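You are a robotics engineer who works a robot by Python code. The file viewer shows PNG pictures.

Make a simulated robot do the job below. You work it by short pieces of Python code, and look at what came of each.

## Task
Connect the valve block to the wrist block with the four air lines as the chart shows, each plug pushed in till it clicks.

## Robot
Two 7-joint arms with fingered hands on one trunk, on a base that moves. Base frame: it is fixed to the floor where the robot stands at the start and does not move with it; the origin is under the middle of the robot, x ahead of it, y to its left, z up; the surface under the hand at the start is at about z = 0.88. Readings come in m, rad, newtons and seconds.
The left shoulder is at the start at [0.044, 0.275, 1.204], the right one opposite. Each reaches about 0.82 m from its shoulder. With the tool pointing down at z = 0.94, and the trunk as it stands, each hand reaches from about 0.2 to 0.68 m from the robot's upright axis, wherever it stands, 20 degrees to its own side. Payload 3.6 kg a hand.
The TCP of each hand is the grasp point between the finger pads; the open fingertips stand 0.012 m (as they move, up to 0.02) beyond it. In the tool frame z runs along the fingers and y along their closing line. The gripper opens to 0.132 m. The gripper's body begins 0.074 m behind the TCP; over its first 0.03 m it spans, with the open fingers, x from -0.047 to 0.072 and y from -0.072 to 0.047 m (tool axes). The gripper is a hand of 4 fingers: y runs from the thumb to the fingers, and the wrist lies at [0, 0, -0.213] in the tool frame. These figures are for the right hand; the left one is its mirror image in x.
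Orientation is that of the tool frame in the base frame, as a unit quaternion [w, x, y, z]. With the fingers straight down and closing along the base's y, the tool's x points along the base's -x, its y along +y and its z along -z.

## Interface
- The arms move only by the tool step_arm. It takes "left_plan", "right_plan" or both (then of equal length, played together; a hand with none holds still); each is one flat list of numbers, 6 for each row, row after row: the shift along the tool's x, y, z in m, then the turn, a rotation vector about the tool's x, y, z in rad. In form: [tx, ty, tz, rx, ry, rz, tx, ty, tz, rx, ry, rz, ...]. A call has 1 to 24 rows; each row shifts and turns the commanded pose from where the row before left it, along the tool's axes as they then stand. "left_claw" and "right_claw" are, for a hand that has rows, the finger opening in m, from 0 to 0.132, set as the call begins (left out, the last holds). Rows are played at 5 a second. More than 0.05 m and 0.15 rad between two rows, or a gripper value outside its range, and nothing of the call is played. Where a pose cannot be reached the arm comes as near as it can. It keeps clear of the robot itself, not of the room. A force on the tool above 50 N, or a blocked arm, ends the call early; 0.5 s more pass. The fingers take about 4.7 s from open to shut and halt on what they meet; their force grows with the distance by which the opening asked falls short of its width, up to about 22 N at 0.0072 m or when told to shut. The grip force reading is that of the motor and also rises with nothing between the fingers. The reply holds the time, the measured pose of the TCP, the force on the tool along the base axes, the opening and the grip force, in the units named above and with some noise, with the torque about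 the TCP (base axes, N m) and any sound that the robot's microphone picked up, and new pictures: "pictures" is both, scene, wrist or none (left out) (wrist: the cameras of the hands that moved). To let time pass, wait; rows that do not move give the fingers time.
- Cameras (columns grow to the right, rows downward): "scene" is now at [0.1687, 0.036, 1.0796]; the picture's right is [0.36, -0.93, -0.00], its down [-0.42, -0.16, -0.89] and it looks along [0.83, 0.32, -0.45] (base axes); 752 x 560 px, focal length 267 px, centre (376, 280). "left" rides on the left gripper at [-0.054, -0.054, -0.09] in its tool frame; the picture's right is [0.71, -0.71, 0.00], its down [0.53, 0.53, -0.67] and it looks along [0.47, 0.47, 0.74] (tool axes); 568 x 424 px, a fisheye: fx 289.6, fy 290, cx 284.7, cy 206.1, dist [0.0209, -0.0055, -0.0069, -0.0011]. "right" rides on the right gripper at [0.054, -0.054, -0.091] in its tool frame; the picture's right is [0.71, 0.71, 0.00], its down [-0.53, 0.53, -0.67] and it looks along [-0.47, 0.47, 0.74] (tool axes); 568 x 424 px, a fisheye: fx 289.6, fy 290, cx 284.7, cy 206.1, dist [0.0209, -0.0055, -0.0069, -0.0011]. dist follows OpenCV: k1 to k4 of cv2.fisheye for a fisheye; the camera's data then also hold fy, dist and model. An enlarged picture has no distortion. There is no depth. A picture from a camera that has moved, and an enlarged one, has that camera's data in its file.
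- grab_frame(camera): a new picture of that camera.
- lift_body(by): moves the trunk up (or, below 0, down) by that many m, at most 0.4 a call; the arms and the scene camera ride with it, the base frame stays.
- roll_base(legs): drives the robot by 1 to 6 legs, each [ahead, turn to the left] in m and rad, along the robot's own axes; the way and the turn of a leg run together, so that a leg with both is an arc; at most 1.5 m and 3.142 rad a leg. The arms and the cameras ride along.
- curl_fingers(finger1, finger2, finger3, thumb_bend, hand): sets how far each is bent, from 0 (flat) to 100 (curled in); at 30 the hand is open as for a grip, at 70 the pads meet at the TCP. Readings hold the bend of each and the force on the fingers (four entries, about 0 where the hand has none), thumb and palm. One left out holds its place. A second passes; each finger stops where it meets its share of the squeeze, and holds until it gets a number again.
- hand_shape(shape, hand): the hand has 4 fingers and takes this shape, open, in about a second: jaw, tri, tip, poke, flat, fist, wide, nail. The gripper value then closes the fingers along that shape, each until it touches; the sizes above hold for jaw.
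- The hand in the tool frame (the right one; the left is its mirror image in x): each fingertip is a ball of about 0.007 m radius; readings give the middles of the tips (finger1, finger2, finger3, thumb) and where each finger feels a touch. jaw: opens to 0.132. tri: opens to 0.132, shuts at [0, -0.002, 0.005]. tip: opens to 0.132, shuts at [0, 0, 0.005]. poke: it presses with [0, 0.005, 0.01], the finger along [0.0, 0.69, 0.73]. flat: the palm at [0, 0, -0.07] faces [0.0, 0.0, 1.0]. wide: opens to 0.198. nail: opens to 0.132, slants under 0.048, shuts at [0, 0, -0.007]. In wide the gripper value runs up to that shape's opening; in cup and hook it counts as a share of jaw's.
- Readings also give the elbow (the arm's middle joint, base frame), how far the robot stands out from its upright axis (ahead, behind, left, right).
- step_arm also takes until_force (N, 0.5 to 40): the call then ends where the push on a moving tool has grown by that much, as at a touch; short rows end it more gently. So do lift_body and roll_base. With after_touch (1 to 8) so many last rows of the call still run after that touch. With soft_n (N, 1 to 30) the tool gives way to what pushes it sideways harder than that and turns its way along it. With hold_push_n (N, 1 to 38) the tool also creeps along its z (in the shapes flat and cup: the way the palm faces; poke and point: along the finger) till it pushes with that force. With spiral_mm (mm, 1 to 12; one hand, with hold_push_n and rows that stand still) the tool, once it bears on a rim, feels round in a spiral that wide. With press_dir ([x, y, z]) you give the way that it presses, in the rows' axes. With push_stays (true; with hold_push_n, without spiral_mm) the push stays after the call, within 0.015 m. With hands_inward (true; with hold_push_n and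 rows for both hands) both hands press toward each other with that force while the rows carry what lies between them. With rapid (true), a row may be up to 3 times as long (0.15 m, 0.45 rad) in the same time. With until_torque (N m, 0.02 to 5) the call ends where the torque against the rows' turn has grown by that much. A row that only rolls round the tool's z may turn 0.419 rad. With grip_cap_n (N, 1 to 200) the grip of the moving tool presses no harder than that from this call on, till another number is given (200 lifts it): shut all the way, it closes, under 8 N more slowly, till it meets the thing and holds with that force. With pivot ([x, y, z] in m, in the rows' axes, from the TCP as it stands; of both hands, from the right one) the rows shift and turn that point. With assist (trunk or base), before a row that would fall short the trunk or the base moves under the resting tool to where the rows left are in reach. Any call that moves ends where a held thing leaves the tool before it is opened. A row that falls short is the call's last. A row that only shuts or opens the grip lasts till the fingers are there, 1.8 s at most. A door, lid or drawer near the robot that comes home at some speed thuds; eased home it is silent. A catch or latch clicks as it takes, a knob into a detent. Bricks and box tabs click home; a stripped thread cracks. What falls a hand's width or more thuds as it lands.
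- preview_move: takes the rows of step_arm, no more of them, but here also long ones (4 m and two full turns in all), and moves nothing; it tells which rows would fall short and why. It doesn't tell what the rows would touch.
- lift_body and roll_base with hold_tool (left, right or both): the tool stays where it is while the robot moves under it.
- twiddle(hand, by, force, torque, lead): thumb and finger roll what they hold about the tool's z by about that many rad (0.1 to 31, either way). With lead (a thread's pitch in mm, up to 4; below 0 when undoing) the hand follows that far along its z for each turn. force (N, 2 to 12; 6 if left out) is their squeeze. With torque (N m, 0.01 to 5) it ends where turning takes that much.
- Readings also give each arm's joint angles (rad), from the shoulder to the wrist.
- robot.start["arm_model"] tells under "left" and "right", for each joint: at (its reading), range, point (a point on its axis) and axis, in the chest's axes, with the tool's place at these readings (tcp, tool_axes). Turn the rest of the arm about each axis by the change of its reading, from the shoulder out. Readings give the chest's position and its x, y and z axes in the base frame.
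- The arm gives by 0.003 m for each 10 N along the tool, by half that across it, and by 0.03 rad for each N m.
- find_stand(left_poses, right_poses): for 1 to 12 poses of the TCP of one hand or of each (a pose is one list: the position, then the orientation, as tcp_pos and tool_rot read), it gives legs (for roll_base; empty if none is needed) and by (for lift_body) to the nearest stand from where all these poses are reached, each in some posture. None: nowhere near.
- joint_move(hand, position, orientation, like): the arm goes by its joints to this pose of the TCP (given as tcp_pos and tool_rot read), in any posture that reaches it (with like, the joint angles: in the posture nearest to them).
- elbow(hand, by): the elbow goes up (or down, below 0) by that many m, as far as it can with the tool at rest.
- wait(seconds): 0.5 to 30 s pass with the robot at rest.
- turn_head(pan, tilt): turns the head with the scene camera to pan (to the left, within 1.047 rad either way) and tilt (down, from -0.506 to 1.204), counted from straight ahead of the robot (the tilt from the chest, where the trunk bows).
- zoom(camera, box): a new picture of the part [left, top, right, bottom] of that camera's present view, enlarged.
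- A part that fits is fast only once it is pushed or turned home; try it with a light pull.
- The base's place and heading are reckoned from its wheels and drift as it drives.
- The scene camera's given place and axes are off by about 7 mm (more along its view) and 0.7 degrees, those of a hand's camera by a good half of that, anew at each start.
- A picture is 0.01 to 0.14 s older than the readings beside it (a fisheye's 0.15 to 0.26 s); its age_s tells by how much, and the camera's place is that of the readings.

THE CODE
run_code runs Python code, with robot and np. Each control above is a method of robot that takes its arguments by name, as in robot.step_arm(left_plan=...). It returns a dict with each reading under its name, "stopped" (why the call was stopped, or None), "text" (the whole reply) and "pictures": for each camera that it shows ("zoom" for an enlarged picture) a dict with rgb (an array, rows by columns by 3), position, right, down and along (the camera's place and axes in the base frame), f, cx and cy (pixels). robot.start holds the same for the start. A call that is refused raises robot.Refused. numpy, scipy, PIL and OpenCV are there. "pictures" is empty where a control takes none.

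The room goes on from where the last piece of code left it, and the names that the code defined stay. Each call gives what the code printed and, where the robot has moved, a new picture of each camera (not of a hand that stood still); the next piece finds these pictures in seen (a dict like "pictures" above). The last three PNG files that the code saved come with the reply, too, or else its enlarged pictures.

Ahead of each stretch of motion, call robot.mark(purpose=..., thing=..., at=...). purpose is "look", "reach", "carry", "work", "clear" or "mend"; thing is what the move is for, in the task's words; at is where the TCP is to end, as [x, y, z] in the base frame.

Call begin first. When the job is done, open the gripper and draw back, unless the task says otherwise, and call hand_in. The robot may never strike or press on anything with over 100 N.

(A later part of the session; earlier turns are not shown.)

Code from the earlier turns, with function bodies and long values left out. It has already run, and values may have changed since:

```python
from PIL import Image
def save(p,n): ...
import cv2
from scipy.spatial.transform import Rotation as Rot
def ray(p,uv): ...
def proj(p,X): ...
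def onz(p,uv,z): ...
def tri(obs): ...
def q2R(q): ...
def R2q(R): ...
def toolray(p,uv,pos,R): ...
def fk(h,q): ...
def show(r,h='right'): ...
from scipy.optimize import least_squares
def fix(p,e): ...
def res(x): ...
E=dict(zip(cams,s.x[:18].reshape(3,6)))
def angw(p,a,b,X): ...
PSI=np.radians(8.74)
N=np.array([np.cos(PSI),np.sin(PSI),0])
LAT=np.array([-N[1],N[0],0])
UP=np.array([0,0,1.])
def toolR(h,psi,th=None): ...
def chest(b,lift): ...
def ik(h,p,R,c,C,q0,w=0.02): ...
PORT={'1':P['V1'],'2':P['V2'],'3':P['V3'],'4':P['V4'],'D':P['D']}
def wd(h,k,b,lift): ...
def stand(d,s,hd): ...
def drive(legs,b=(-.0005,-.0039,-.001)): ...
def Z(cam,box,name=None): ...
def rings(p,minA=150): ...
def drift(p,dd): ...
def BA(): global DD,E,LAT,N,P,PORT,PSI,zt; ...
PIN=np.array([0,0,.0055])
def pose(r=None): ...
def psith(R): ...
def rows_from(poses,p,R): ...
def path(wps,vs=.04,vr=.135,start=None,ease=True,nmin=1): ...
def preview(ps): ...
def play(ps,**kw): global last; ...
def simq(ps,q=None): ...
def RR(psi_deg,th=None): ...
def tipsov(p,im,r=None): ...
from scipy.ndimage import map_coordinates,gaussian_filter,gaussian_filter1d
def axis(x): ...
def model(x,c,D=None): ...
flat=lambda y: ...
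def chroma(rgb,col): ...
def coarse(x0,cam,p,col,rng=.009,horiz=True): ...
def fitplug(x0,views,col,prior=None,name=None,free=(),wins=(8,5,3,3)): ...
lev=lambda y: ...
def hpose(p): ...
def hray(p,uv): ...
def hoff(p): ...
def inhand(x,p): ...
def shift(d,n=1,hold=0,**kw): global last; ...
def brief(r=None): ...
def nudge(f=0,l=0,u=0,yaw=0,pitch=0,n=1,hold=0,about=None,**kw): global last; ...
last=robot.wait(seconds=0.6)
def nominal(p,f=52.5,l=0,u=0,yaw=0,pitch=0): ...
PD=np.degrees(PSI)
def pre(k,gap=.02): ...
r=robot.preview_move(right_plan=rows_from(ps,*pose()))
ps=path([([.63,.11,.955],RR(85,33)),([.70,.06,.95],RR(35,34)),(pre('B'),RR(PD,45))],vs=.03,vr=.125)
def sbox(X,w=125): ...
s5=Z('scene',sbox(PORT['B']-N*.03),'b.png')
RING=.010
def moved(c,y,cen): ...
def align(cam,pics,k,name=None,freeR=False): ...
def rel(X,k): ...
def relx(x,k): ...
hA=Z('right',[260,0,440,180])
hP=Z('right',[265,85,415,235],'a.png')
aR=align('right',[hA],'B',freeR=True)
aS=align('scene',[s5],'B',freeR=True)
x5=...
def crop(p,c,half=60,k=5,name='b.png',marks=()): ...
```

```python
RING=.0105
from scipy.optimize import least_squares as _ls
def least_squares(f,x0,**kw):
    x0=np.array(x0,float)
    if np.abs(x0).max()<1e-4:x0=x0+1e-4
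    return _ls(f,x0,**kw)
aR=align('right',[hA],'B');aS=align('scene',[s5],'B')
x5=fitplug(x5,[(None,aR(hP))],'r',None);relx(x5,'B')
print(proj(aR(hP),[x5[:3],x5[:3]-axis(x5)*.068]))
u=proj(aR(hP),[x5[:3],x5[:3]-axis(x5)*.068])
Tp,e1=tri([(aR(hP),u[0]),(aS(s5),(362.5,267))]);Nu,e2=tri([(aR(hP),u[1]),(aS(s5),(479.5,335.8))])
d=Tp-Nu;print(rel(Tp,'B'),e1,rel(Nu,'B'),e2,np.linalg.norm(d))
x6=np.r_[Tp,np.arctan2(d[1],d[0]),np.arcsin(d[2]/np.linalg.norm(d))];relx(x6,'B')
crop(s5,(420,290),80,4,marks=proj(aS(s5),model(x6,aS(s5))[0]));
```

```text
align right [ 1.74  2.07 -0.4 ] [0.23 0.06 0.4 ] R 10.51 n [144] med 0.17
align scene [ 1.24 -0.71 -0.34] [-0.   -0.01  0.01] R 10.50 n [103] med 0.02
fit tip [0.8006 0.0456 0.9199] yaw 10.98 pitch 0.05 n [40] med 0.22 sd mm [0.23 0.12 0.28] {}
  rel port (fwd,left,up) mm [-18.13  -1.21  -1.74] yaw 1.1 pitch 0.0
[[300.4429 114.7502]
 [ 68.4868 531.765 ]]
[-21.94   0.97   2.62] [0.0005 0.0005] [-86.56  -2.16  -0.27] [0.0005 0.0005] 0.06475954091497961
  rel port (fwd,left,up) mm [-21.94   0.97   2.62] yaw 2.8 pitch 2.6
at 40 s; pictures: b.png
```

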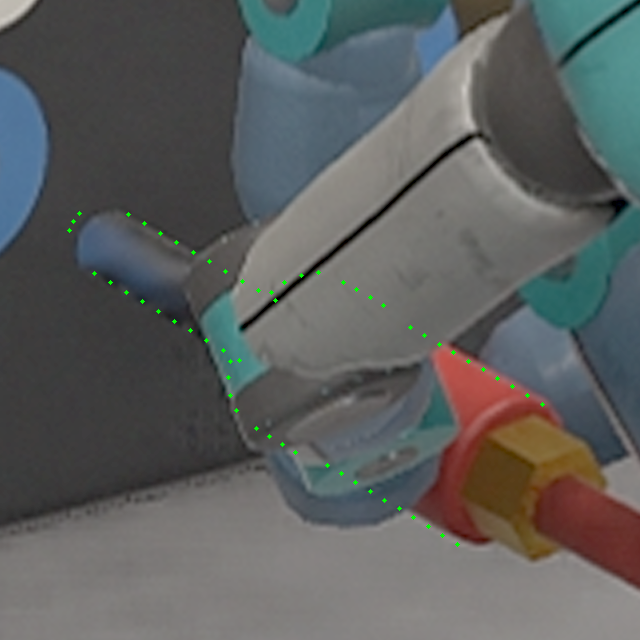

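```python
last=robot.wait(seconds=.5);brief()
hA=Z('right',[260,0,440,180]);hP=Z('right',[265,85,415,235],'a.png');s5=Z('scene',sbox(PORT['B']-N*.03))
aR=align('right',[hA],'B');aS=align('scene',[s5],'B')
x5=fitplug(coarse(x5,None,aR(hP),'r',.004),[(None,aR(hP))],'r',None,name='c.png');relx(x5,'B')
u=proj(aR(hP),[x5[:3],x5[:3]-axis(x5)*.068]);print(u)
crop(s5,(420,290),80,4,marks=proj(aS(s5),model(x5,aS(s5))[0]));
```

```text
t 40.5 None | pos [0.7444, 0.0358, 0.9243] F [0.0, 0.47, -0.32] bend [60.0, 65.0, 100.0, 69.0] ff [0.1, 5.6, 0.0, 0.1, 5.7, 0.0] gf 5.8 w 0.0098
   tips [[0.0239, 0.0, 0.0042], [-0.0002, 0.015, 0.0071], [0.018, 0.0002, -0.0392], [0.0003, -0.0067, 0.0055]] touch [None, [-0.0007, 0.01, 0.0073], None, [-0.0007, -0.0028, 0.0058]]
align right [2.04 0.04 0.11] [ 0.15 -0.15 -0.26] R 10.52 n [144] med 0.07
align scene [ 1.21 -0.67 -0.35] [-0.   -0.01  0.01] R 10.50 n [104] med 0.02
fit tip [0.8019 0.0438 0.92  ] yaw 10.60 pitch 0.28 n [40] med 0.22 sd mm [0.23 0.12 0.28] {}
  rel port (fwd,left,up) mm [-17.25  -3.21  -1.65] yaw 0.8 pitch 0.3
[[300.3223 114.3959]
 [ 69.0782 531.3022]]
at 40 s; pictures: scene, a.png, c.png, b.png
```

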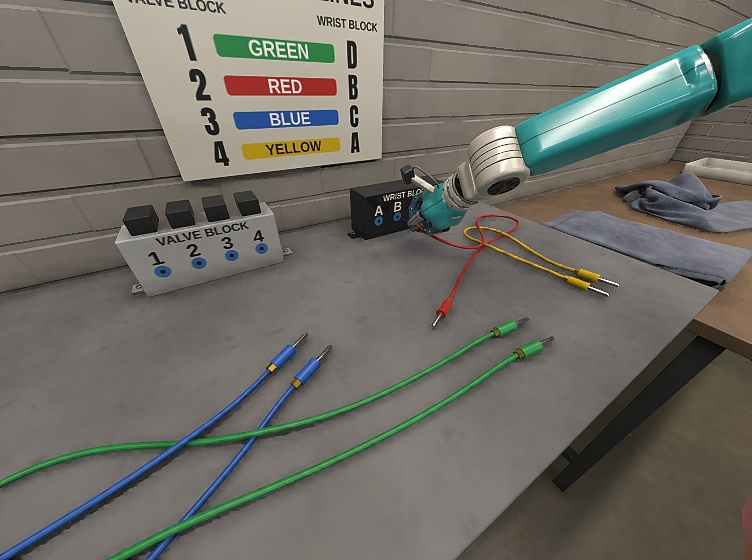

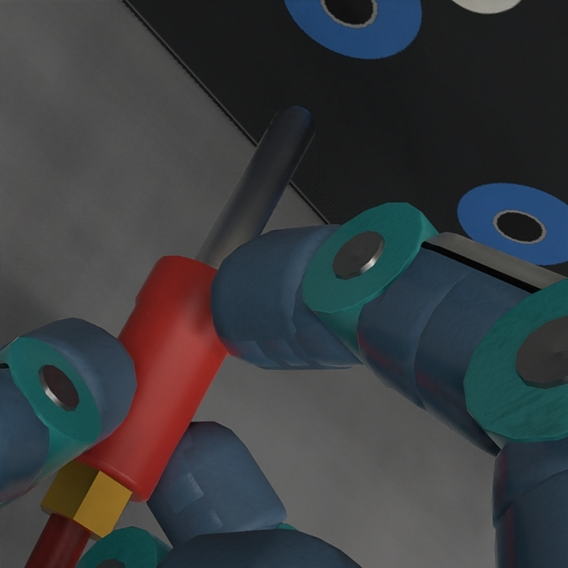

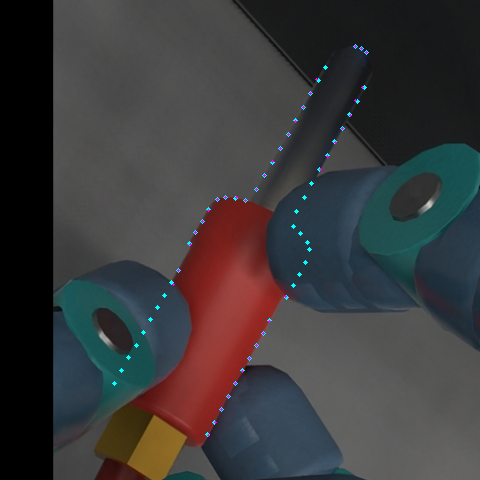

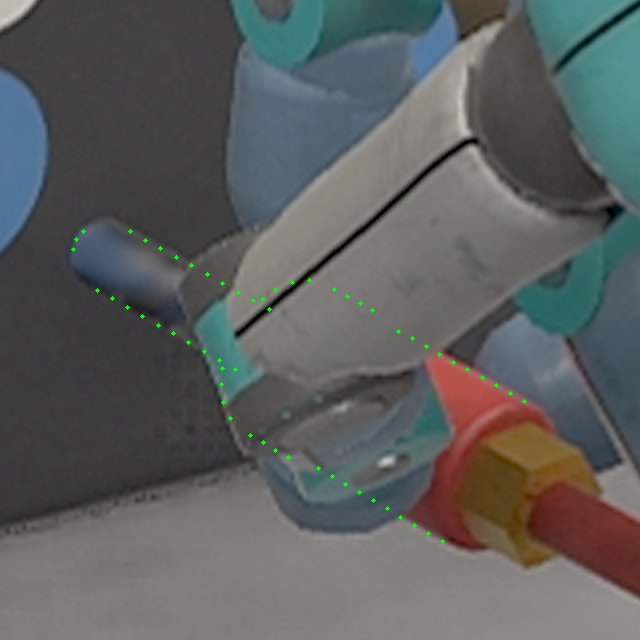

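```python
def toport(x,k,gap,n=2,hold=3,rot=True,**kw):
    "bring measured plug pose x on the port's axis, tip gap m in front of the face"
    global last
    p,R=pose();d=PORT[k]-N*gap-x[:3];a=axis(x);rv=np.cross(a,N)*(1 if rot else 0);ps=[]
    for i in range(1,n+1):
        Q=Rot.from_rotvec(rv*i/n).as_matrix();ps.append((x[:3]+d*i/n+Q@(p-x[:3]),Q@R))
    last=robot.step_arm(right_plan=rows_from(ps,p,R)+[0.]*6*hold,**kw);return last
def incam(x,c):
    A=np.stack([c['right'],c['down'],c['along']]);return A@(x[:3]-c['position']),A@axis(x)
def fromcam(ta,c):
    A=np.stack([c['right'],c['down'],c['along']],1);a=A@ta[1];return np.r_[c['position']+A@ta[0],np.arctan2(a[1],a[0]),np.arcsin(a[2])]
IC=incam(x5,aR(hP))
def measure(k,col,init=None,rng=.003,wins=(10,6,4,3),prior=None,scene=True):
    global IC,hA,hP,aR,sP,aS
    hA=Z('right',[250,0,450,200]);hP=Z('right',[260,70,420,230],'a.png');aR=align('right',[hA],k);c=aR(hP)
    x=fromcam(IC,c) if init is None else init
    x=fitplug(coarse(x,None,c,col,rng,horiz=False),[(None,c)],col,prior,name='c.png',wins=wins);relx(x,k);IC=incam(x,c)
    if scene:
        sP=Z('scene',sbox(PORT[k]-N*.03));c=moved(fix(sP,E['scene']),SY[k in'1234'],PORT[k])
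        crop(sP,proj(c,x[:3]-axis(x)*.02)[0],110,3,marks=proj(c,model(x,c)[0]))
    return x
SY={False:np.array([.0012,-.0007,-.00035,0,0,0]),True:np.zeros(6)}
toport(x5,'B',.005);brief();x=measure('B','r')
```

```text
t 41.5 None | pos [0.7545, 0.0427, 0.9264] F [0.14, 0.2, -0.09] bend [60.0, 65.0, 100.0, 69.0] ff [0.0, 5.6, 0.1, 0.0, 5.9, 0.0] gf 5.5 w 0.0098
   tips [[0.0239, 0.0, 0.0042], [-0.0002, 0.015, 0.0071], [0.018, 0.0002, -0.0392], [0.0003, -0.0067, 0.0055]] touch [None, [-0.0013, 0.0103, 0.0071], None, [-0.0013, -0.0031, 0.0061]]
align right [ 1.48 -0.4  -0.27] [ 0.08 -0.15 -0.22] R 10.51 n [98] med 0.08
fit tip [0.8124 0.0507 0.9216] yaw 10.67 pitch 1.03 n [42] med 0.20 sd mm [0.24 0.13 0.3 ] {}
  rel port (fwd,left,up) mm [-5.68  1.8  -0.03] yaw 0.8 pitch 1.0
at 42 s; pictures: scene, right, a.png, c.png, b.png
```

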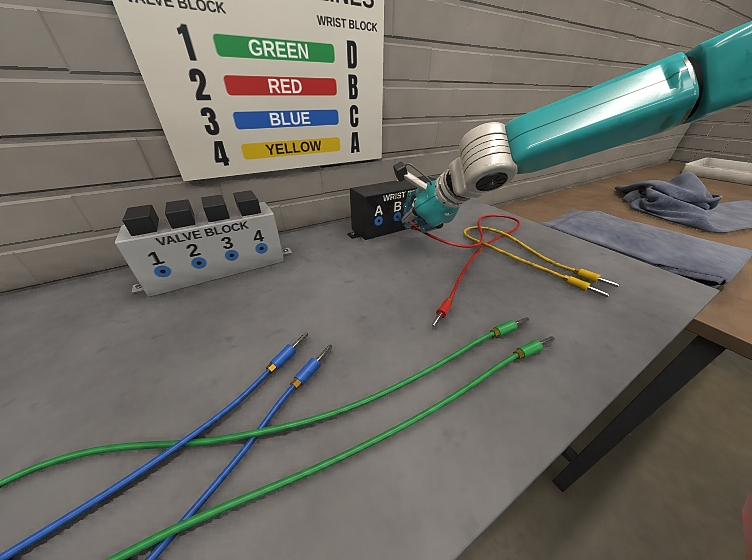

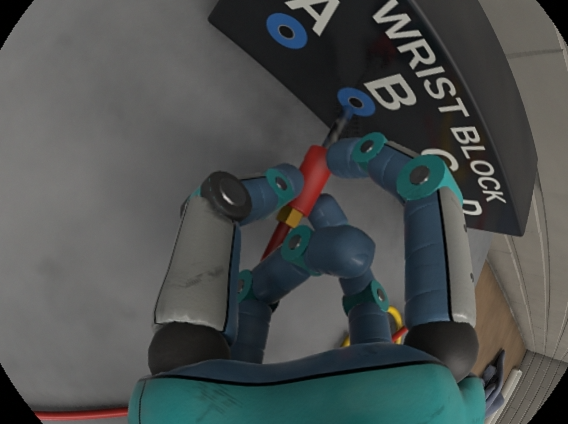

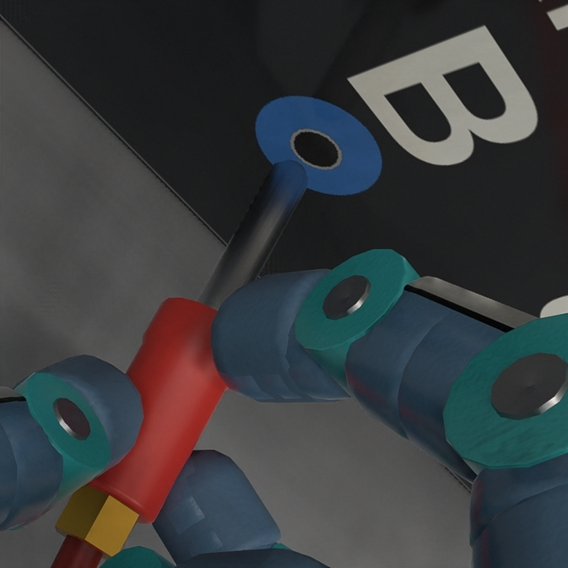

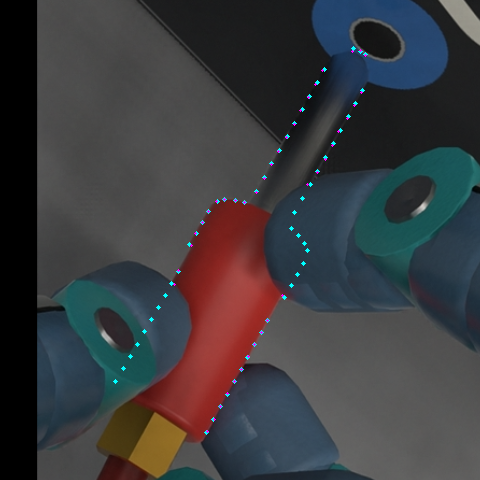

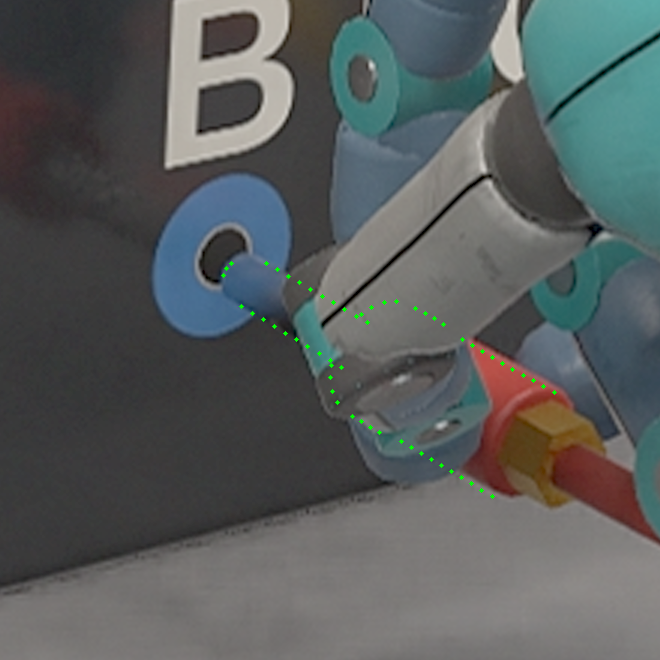

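```python
robot.mark(purpose='work',thing='red plug into wrist block port B',at=[float(v) for v in PORT['B']-N*.027])
shift(N*.0035-LAT*.0016+UP*.0003,1,3);brief();x=measure('B','r')
```

```text
t 42.8 None | pos [0.7582, 0.0416, 0.9261] F [0.36, 0.04, -0.08] bend [60.0, 65.0, 100.0, 69.0] ff [0.1, 5.5, 0.1, 0.0, 5.8, 0.0] gf 5.8 w 0.0098
   tips [[0.0239, 0.0, 0.0042], [-0.0002, 0.015, 0.0071], [0.018, 0.0002, -0.0392], [0.0003, -0.0067, 0.0055]] touch [None, [-0.0009, 0.0105, 0.0078], None, [-0.0009, -0.0032, 0.0063]]
align right [ 2.78 -0.48 -0.63] [ 0.1  -0.15 -0.11] R 10.51 n [92] med 0.04
fit tip [0.8168 0.0496 0.9218] yaw 9.98 pitch -0.15 n [41] med 0.20 sd mm [0.24 0.13 0.3 ] {}
  rel port (fwd,left,up) mm [-1.56 -0.03  0.16] yaw 0.1 pitch -0.1
at 43 s; pictures: scene, right, a.png, c.png, b.png
```

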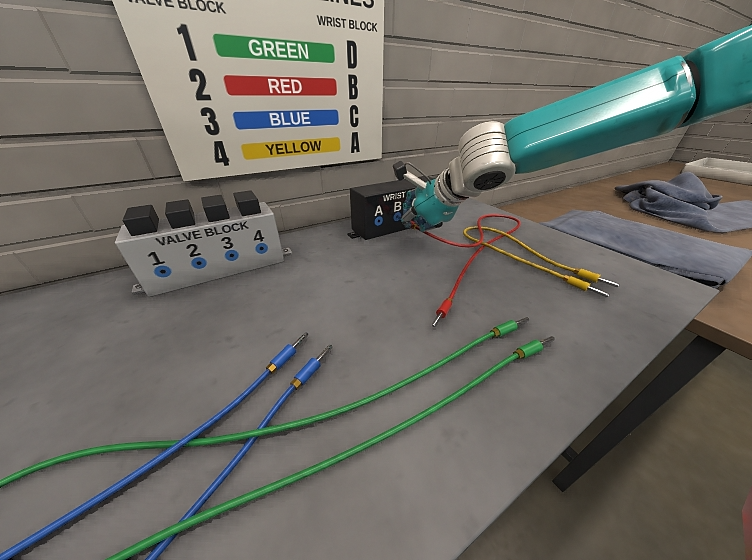

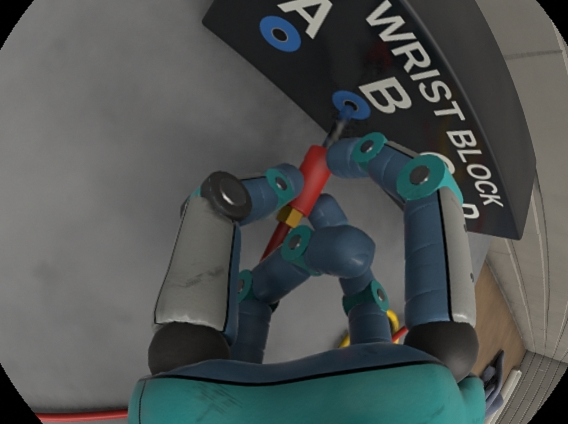

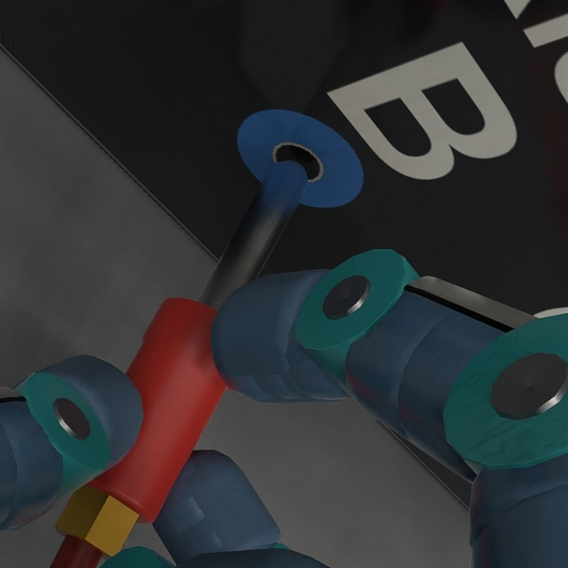

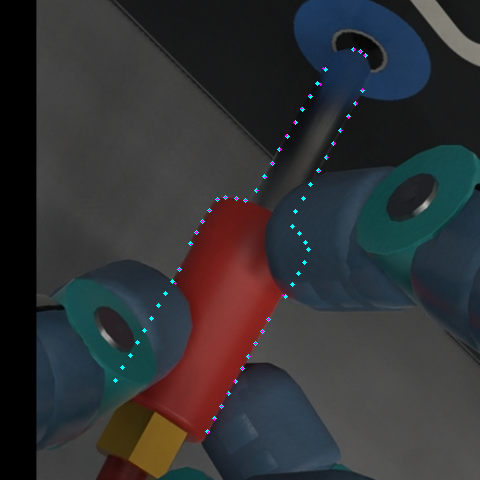

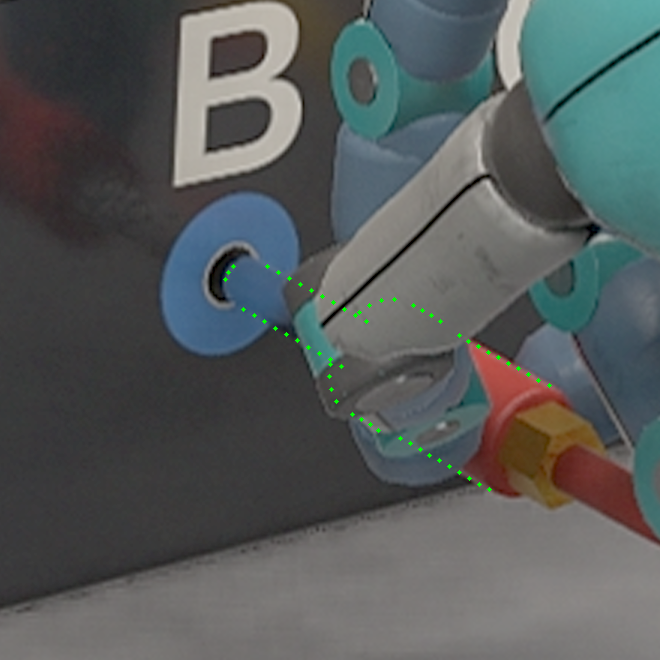

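```python
p0=pose()[0]
shift(N*.020,10,0,until_force=4);brief();print('went',(pose()[0]-p0)@N)
hP=Z('right',[260,70,420,230],'a.png');sP=Z('scene',sbox(PORT['B']-N*.03),'b.png')
```

```text
t 45.2 stopped in row 10 (right hand): the force on the tool changed by as much as was asked; the commanded pose now lies on the row's line, as far along as the tool got | pos [0.7712, 0.0424, 0.9261] F [0.3, 0.8, 0.4] bend [60.0, 64.0, 100.0, 69.0] ff [0.0, 5.7, 0.1, 0.0, 5.9, 0.1] gf 5.5 w 0.0098
   tips [[0.0239, 0.0, 0.0042], [-0.0002, 0.015, 0.0071], [0.018, 0.0002, -0.0392], [-0.0007, -0.0074, 0.0043]] touch [None, [-0.0009, 0.0095, 0.0069], None, [-0.0008, -0.0037, 0.006]]
went 0.012945476644423302
at 45 s; pictures: scene, right, a.png, b.png
```

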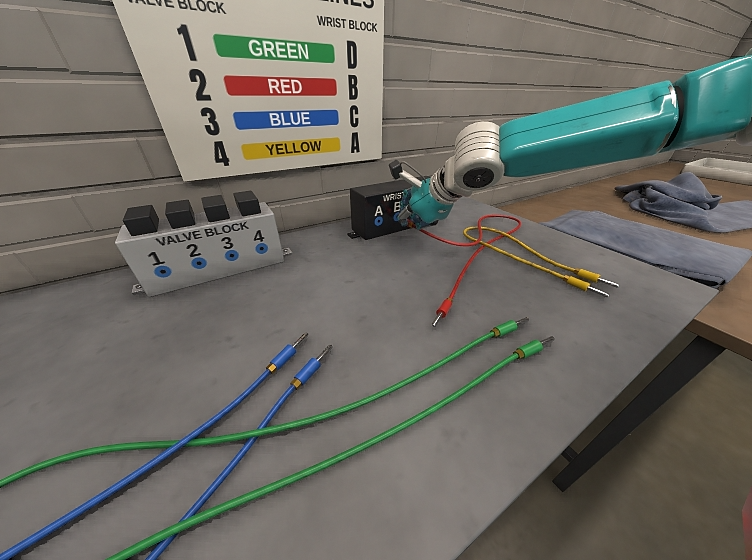

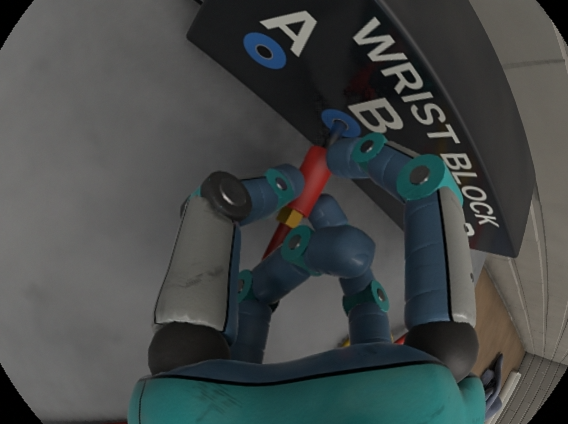

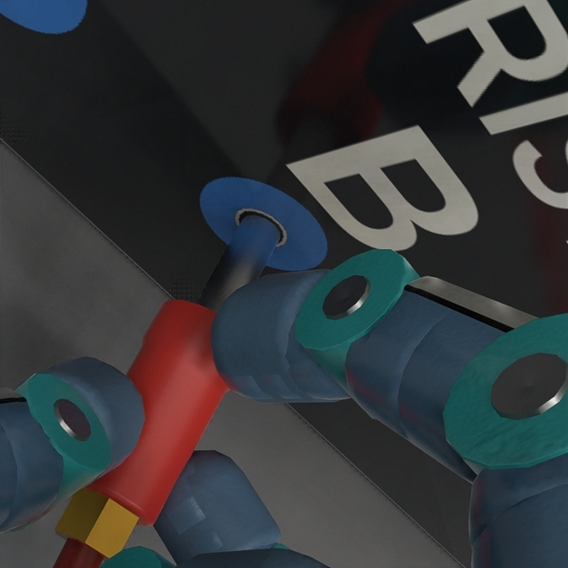

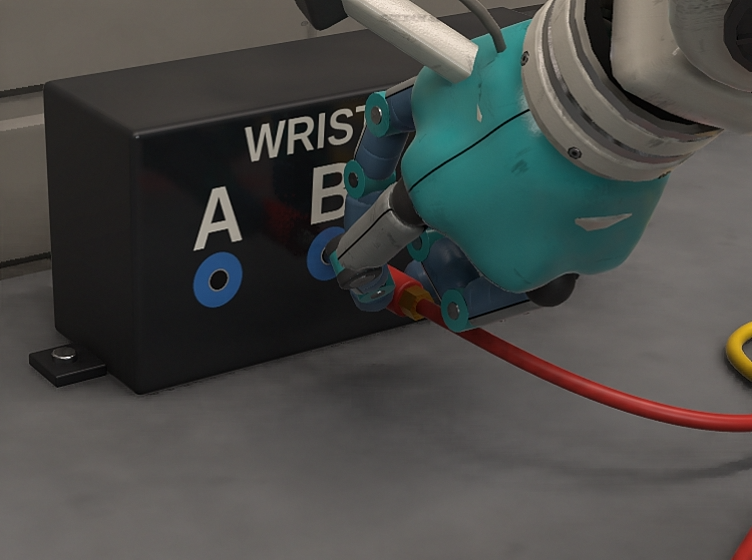

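```python
print(last['text'][-600:])
shift(N*.007,4,3);brief();print('went',(pose()[0]-p0)@N)
hP=Z('right',[260,70,420,230],'a.png')
```

```text
1.196, -0.714, 1.698, 0.492, -0.75, 2.625]
right_elbow: [0.4151, -0.1633, 1.1683]
right joints allow a turn about the tool's z of: [2.269, -6.283]
trunk travel left (down, up): [-0.556, 0.119]
robot x, y, heading: [0.1159, 0.32, 0.342]
stands out: [0.558, 0.254, 0.556, 0.63]
chest position: [0.1141, 0.3234, 1.279]
chest axes: [[0.9417, 0.3363, -0.0043], [-0.3363, 0.9417, -0.0001], [0.004, 0.0015, 1.0]]
head pan, tilt: [-0.721, 0.62]
stopped in row 10 (right hand): the force on the tool changed by as much as was asked; the commanded pose now lies on the row's line, as far along as the tool got
t 47.1 None | pos [0.7785, 0.042, 0.9272] F [-1.32, -2.11, 2.29] bend [60.0, 68.0, 100.0, 69.0] ff [0.1, 6.0, 0.0, 0.0, 4.6, 0.1] gf 5.1 w 0.0109
   tips [[0.0239, 0.0, 0.0042], [0.0, 0.0108, 0.0046], [0.018, 0.0002, -0.0392], [0.0005, -0.0098, 0.007]] touch [None, [-0.0018, 0.0071, 0.0075], None, [-0.0007, -0.0052, 0.0083]]
went 0.020069730648839615
at 47 s; pictures: scene, right, a.png
```

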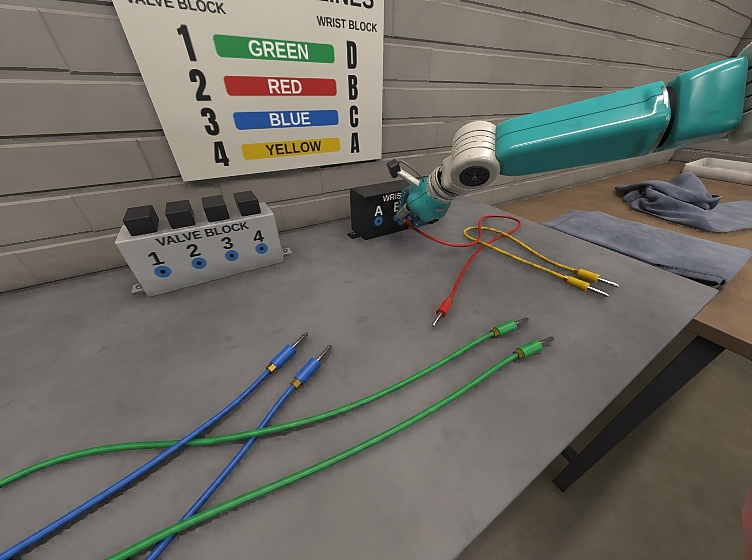

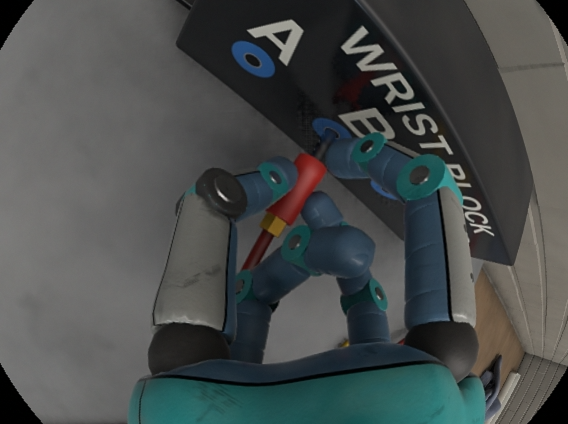

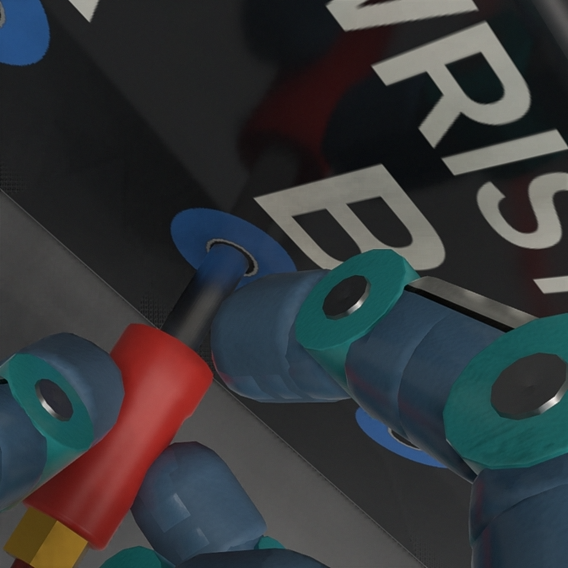

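```python
print(last['text'])
def depth(k,col,d0=.012,name='c.png'):
    global hA,hP,aR
    hA=Z('right',[215,0,445,230]);hP=Z('right',[240,85,400,245],'a.png');aR=align('right',[hA],k);c=aR(hP)
    ch,S=chroma(hP['rgb'],col);M=gaussian_filter(np.clip(ch/S/.4,0,1),1.5);best=(-1e9,0)
    for d in np.arange(0,.033,.0005):
        x=np.r_[PORT[k]+N*d,PSI,0];pts,tg,ins,kd=model(x,c);m=kd=='col';dn=pts[m]-ins[m];dn/=np.linalg.norm(dn,axis=1)[:,None]
        sc=map_coordinates(M,proj(c,pts[m]-dn*.0015).T[::-1],order=1).sum()-map_coordinates(M,proj(c,pts[m]+dn*.0015).T[::-1],order=1).sum()
        if sc>best[0]:best=(sc,x)
    def pr(y):
        a=axis(y);m=y[:3]-a*((y[:3]-PORT[k])@N)/(a@N)-PORT[k];return [m@LAT/.0002,m[2]/.0002,(y[3]-PSI)/.02,y[4]/.02]
    x=fitplug(best[1],[(None,c)],col,pr,name=name,wins=(12,8,6,6));relx(x,k)
    hp,hR=hpose(hP);c0=fix(hP,E['right']);A0=np.stack([c0[j] for j in('right','down','along')]);A1=np.stack([c[j] for j in('right','down','along')],1)
    pin=c['position']+A1@A0@(hp+hR@PIN-c0['position']);print('  pinch rel port',rel(pin,k),'psi,th',(np.degrees(psith(A1@A0@hR))-[PD,0]).round(1))
    return x,pin
x,pin=depth('B','r')
```

```text
time_s: 47.1
left_tcp_pos: [0.3838, 0.7407, 1.3649]
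left_tool_rot: [-0.001, -0.172, 0.985, 0.0]
left_force: [0.1, -0.1, 0.1]
left_mean force: [-0.03, 0.12, 0.3]
left_ft_torque: [0.03, -0.04, 0.01]
left_width: 0.1319
left_grasp_force: 0.0
left_shape: jaw
left_bend: [30.0, 30.0, 30.0, 30.0]
left_finger forces: [0.0, 0.1, 0.1, 0.0, 0.0, 0.0]
left_fingertips: [[-0.0734, 0.0004, 0.0054], [-0.0003, 0.0731, 0.0049], [0.0729, 0.0004, 0.0052], [0.0001, -0.0725, 0.0052]]
left_joint angles: [1.873, 1.288, -1.122, 1.649, -1.066, 2.014, -0.649]
left_elbow: [0.158, 0.8585, 1.4451]
right_tcp_pos: [0.7785, 0.042, 0.9272]
right_tool_rot: [-0.032, 0.922, 0.071, 0.379]
right_force: [-1.3, -0.6, 2.1]
right_mean force: [-1.32, -2.11, 2.29]
right_ft_torque: [-0.02, -0.02, -0.03]
right_width: 0.0109
right_grasp_force: 5.1
right_shape: fingers
right_bend: [60.0, 68.0, 100.0, 69.0]
right_finger forces: [0.1, 6.0, 0.0, 0.0, 4.6, 0.1]
right_fingertips: [[0.0239, 0.0, 0.0042], [0.0, 0.0108, 0.0046], [0.018, 0.0002, -0.0392], [0.0005, -0.0098, 0.007]]
right_touch: [-, [-0.0018, 0.0071, 0.0075], -, [-0.0007, -0.0052, 0.0083]]
right_joint angles: [0.384, 1.185, -0.719, 1.669, 0.508, -0.745, 2.606]
right_elbow: [0.4222, -0.159, 1.17]
right joints allow a turn about the tool's z of: [2.269, -6.283]
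trunk travel left (down, up): [-0.556, 0.119]
robot x, y, heading: [0.1158, 0.32, 0.342]
stands out: [0.565, 0.254, 0.556, 0.628]
chest position: [0.1137, 0.3232, 1.279]
chest axes: [[0.9417, 0.3363, -0.0039], [-0.3363, 0.9418, 0.0], [0.0037, 0.0013, 1.0]]
head pan, tilt: [-0.721, 0.62]
align right [2.57 1.04 0.07] [ 0.07 -0.21 -0.16] R 10.51 n [95] med 0.03
fit tip [0.8296 0.0515 0.9219] yaw 7.96 pitch 2.05 n [26] med 0.24 sd mm [0.11 0.11 0.13] {}
  rel port (fwd,left,up) mm [11.46 -0.29  0.31] yaw -1.9 pitch 2.1
  pinch rel port [-33.52  -0.14   0.67] psi,th [-1.2 44.9]
at 47 s; pictures: a.png, c.png
```

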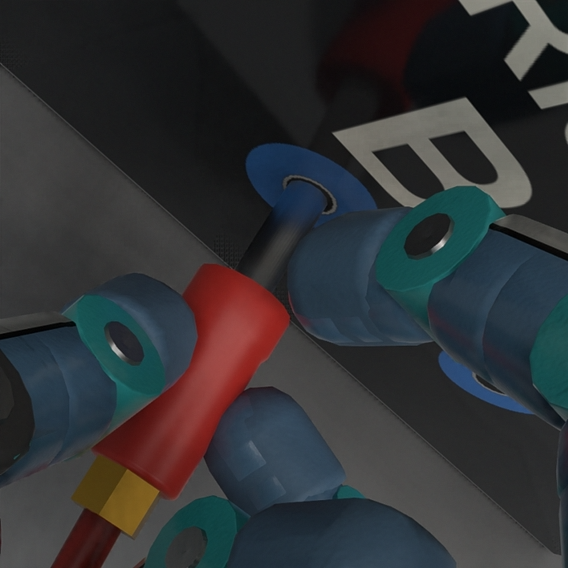

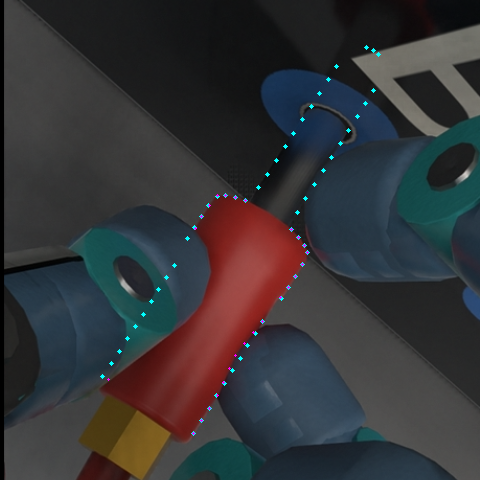

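```python
last=robot.curl_fingers(hand='right',finger2=62,thumb_bend=62);brief()
x,pin=depth('B','r')
```

```text
t 48.2 None | pos [0.7795, 0.0435, 0.9255] F [-0.54, -0.29, 0.74] bend [60.0, 62.0, 100.0, 62.0] ff [0.1, 0.0, 0.1, 0.1, 0.0, 0.0] gf 0.0 w 0.0166
   tips [[0.0239, 0.0, 0.0042], [0.0002, 0.0196, 0.0053], [0.018, 0.0002, -0.0392], [-0.0001, -0.0208, 0.0046]] touch None
align right [ 3.1   0.61 -0.08] [ 0.17 -0.21 -0.19] R 10.51 n [94] med 0.02
fit tip [0.8297 0.0517 0.9218] yaw 8.85 pitch 1.56 n [36] med 0.03 sd mm [0.08 0.09 0.12] {}
  rel port (fwd,left,up) mm [11.53 -0.11  0.22] yaw -1.0 pitch 1.6
  pinch rel port [-33.11   0.72  -0.52] psi,th [-1.2 44.8]
at 48 s; pictures: scene, right, a.png, c.png
```

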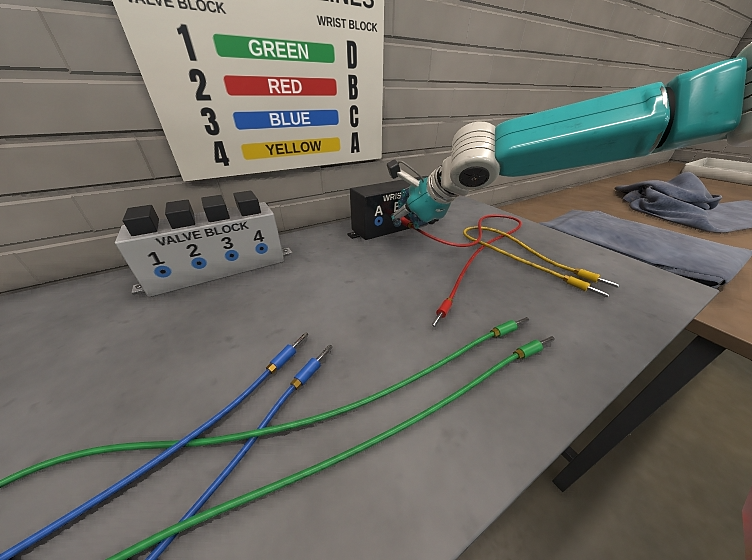

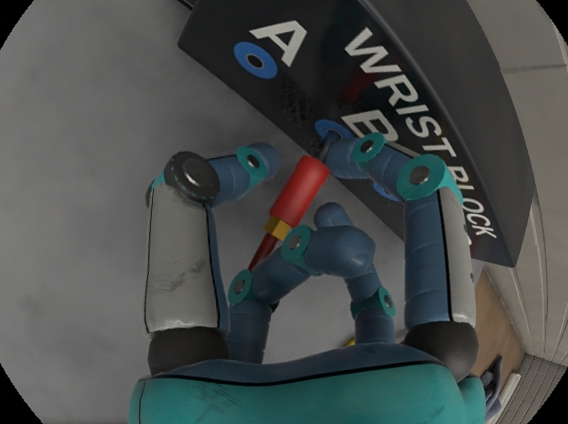

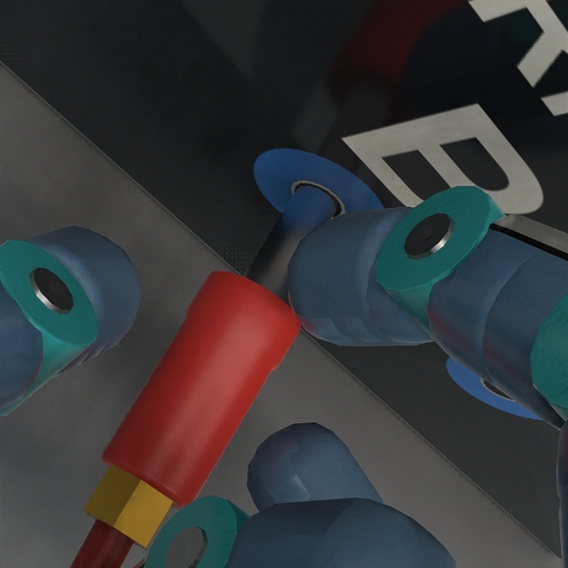

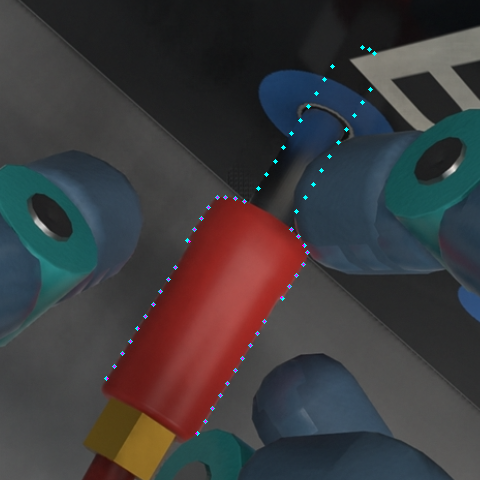

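```python
shift(-N*.0324-UP*.0012,2,0)
last=robot.curl_fingers(hand='right',finger2=74,thumb_bend=70);brief()
last=robot.wait(seconds=.5);brief()
x,pin=depth('B','r');sP=Z('scene',sbox(PORT['B']-N*.03),'b.png')
```

```text
t 49.9 None | pos [0.7468, 0.0392, 0.9249] F [0.36, -0.22, 0.0] bend [60.0, 69.0, 100.0, 70.0] ff [0.1, 0.1, 0.0, 0.0, 0.1, 0.1] gf 0.1 w 0.0099
   tips [[0.0239, 0.0, 0.0042], [0.0001, 0.0086, 0.005], [0.018, 0.0002, -0.0392], [0.0001, -0.0076, 0.0053]] touch None
t 50.5 None | pos [0.7466, 0.0393, 0.925] F [0.28, -1.24, 0.19] bend [60.0, 70.0, 100.0, 70.0] ff [0.0, 0.0, 0.1, 0.0, 0.0, 0.0] gf 0.0 w 0.0101
   tips [[0.0239, 0.0, 0.0042], [0.0005, 0.0082, 0.0041], [0.018, 0.0002, -0.0392], [0.0001, -0.0076, 0.0053]] touch None
align right [ 2.54  0.06 -0.5 ] [-0.01 -0.19 -0.26] R 10.51 n [118] med 0.02
fit tip [0.8298 0.0516 0.9218] yaw 7.39 pitch 1.33 n [28] med 0.24 sd mm [0.15 0.09 0.14] {}
  rel port (fwd,left,up) mm [11.61 -0.24  0.15] yaw -2.5 pitch 1.3
  pinch rel port [-65.67   1.91  -1.3 ] psi,th [-1.3 44.9]
at 50 s; pictures: scene, right, a.png, c.png, b.png
```

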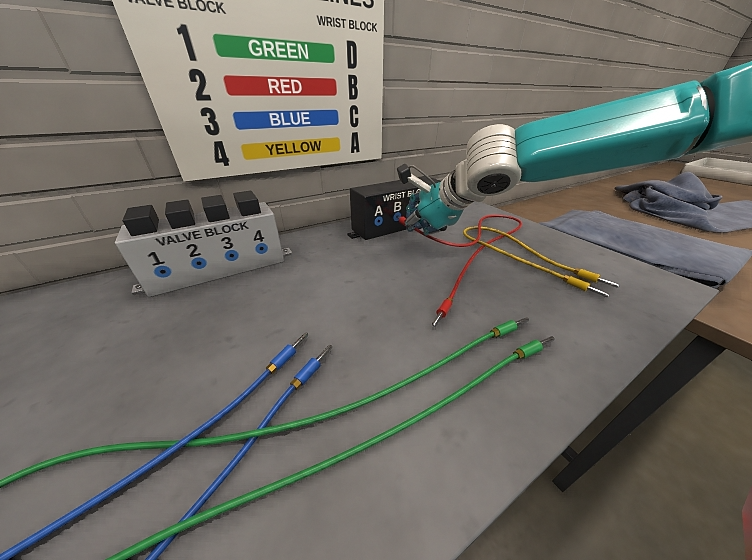

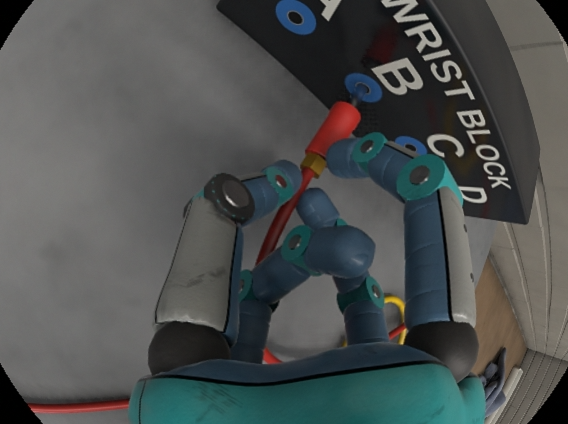

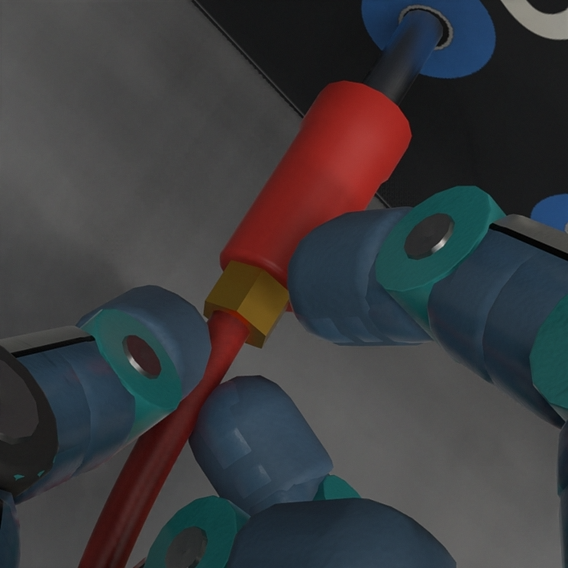

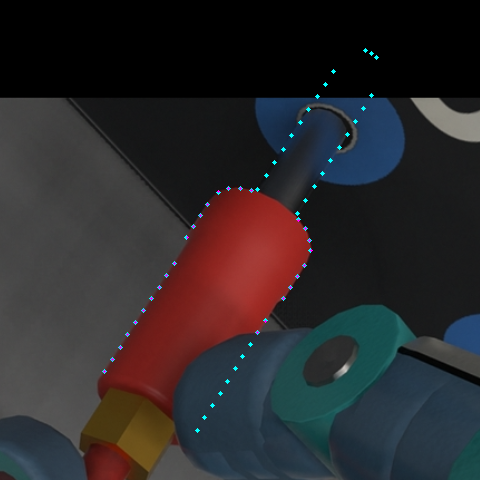

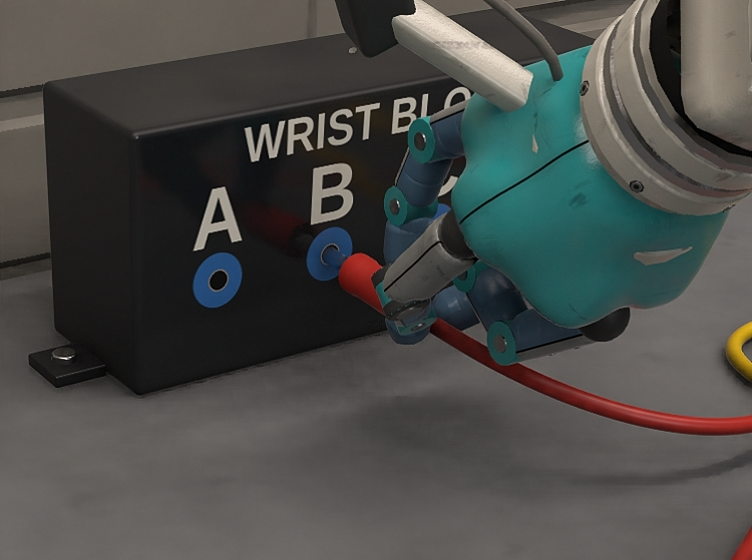

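```python
def extra(r=None):
    r=r or last
    known=('time_s','left_','right_','right joints','trunk travel','robot x','stands out','chest ','head pan')
    for l in r['text'].split('\n'):
        if not l.startswith(known):print('   >>',l)
p0=pose()[0]
shift(N*.018-LAT*.001+UP*.0005,12,0,until_force=14);brief();extra();print('went',(pose()[0]-p0)@N)
x,pin=depth('B','r');sP=Z('scene',sbox(PORT['B']-N*.03),'b.png')
```

```text
t 53.1 None | pos [0.758, 0.0399, 0.923] F [-10.2, -2.3, 0.7] bend [60.0, 70.0, 100.0, 70.0] ff [0.1, 0.0, 0.1, 0.1, 0.0, 0.1] gf 0.0 w 0.0097
   tips [[0.0239, 0.0, 0.0042], [0.0004, 0.0068, 0.0045], [0.018, 0.0002, -0.0392], [0.0001, -0.0076, 0.0053]] touch None
went 0.011334834826718605
align right [ 1.62 -0.11 -0.88] [ 0.   -0.19 -0.29] R 10.51 n [98] med 0.06
fit tip [0.8365 0.0528 0.9218] yaw 8.71 pitch 1.01 n [28] med 0.24 sd mm [0.13 0.11 0.18] {}
  rel port (fwd,left,up) mm [18.49 -0.18  0.22] yaw -1.1 pitch 1.0
  pinch rel port [-54.99   0.04  -1.64] psi,th [-1.3 44.4]
at 53 s; pictures: scene, right, a.png, c.png, b.png
```

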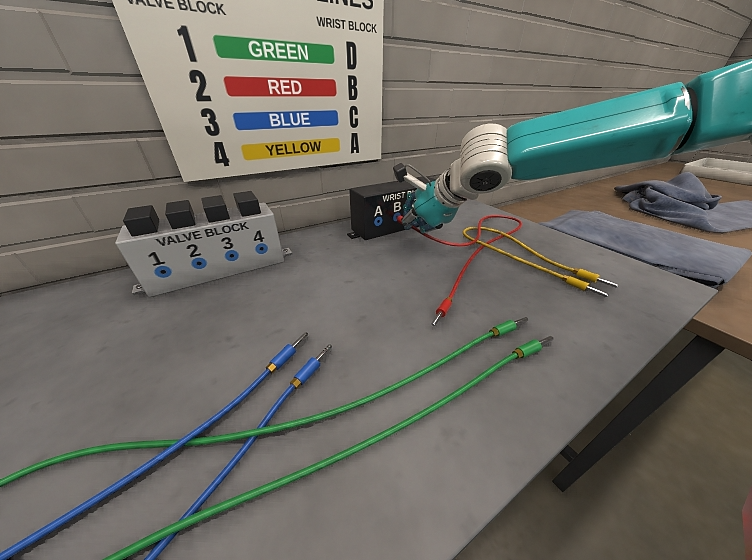

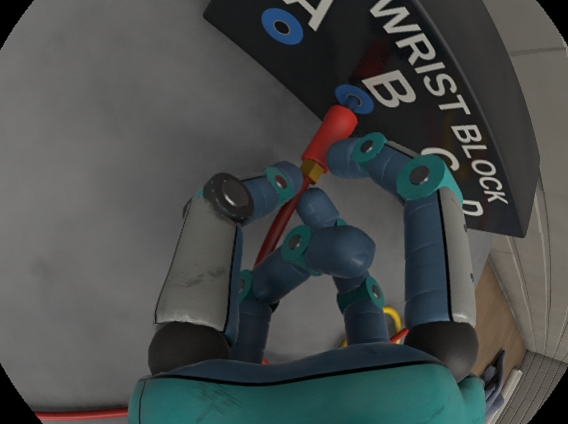

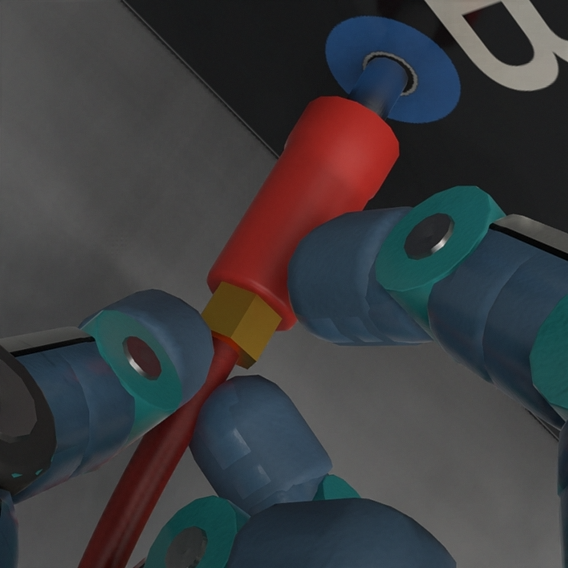

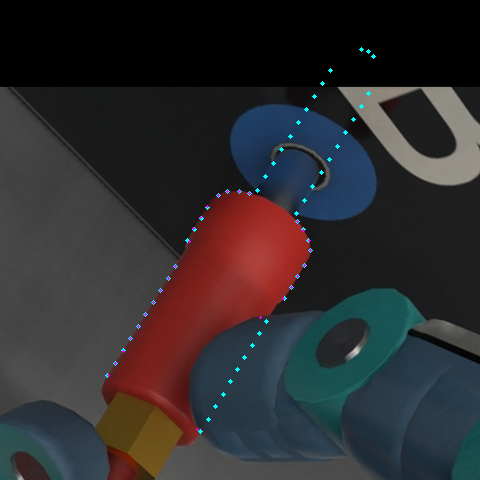

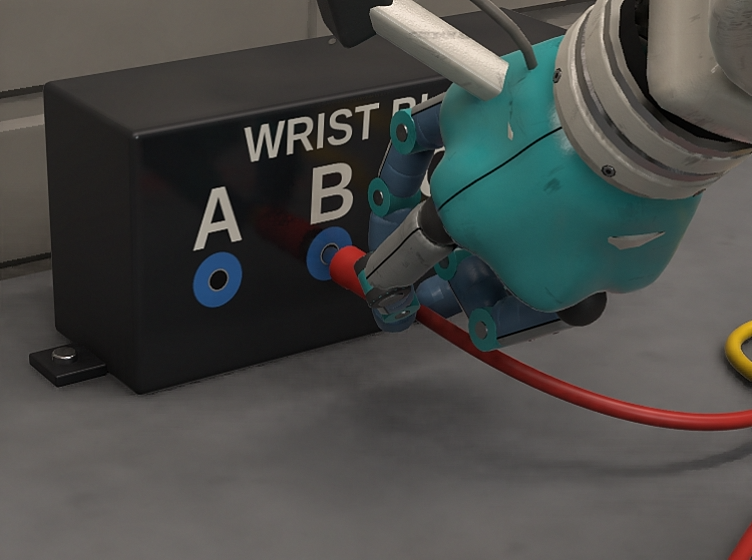

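```python
shift(N*.010+UP*.0005,6,0,until_force=14);brief();extra();print('went',(pose()[0]-p0)@N)
x,pin=depth('B','r');sP=Z('scene',sbox(PORT['B']-N*.03),'b.png')
```

```text
t 54.8 None | pos [0.7678, 0.0403, 0.925] F [-11.4, -2.7, 0.4] bend [60.0, 70.0, 100.0, 70.0] ff [0.1, 1.1, 0.0, 0.0, 0.1, 0.0] gf 0.0 w 0.0096
   tips [[0.0239, 0.0, 0.0042], [0.0004, 0.0068, 0.0045], [0.018, 0.0002, -0.0392], [0.0001, -0.0076, 0.0053]] touch [None, [0.0035, 0.0045, 0.0108], None, None]
   >> heard: snap
   >> heard: snap
went 0.021059027835732626
align right [2.92 0.32 1.31] [ 0.04 -0.15 -0.17] R 10.51 n [70] med 0.04
fit tip [0.8465 0.0546 0.9218] yaw 9.34 pitch 0.58 n [29] med 0.21 sd mm [0.08 0.14 0.24] {}
  rel port (fwd,left,up) mm [28.64 -0.15  0.2 ] yaw -0.5 pitch 0.6
  pinch rel port [-44.07  -0.76  -0.79] psi,th [-1.2 44.3]
at 55 s; pictures: scene, right, a.png, c.png, b.png
```

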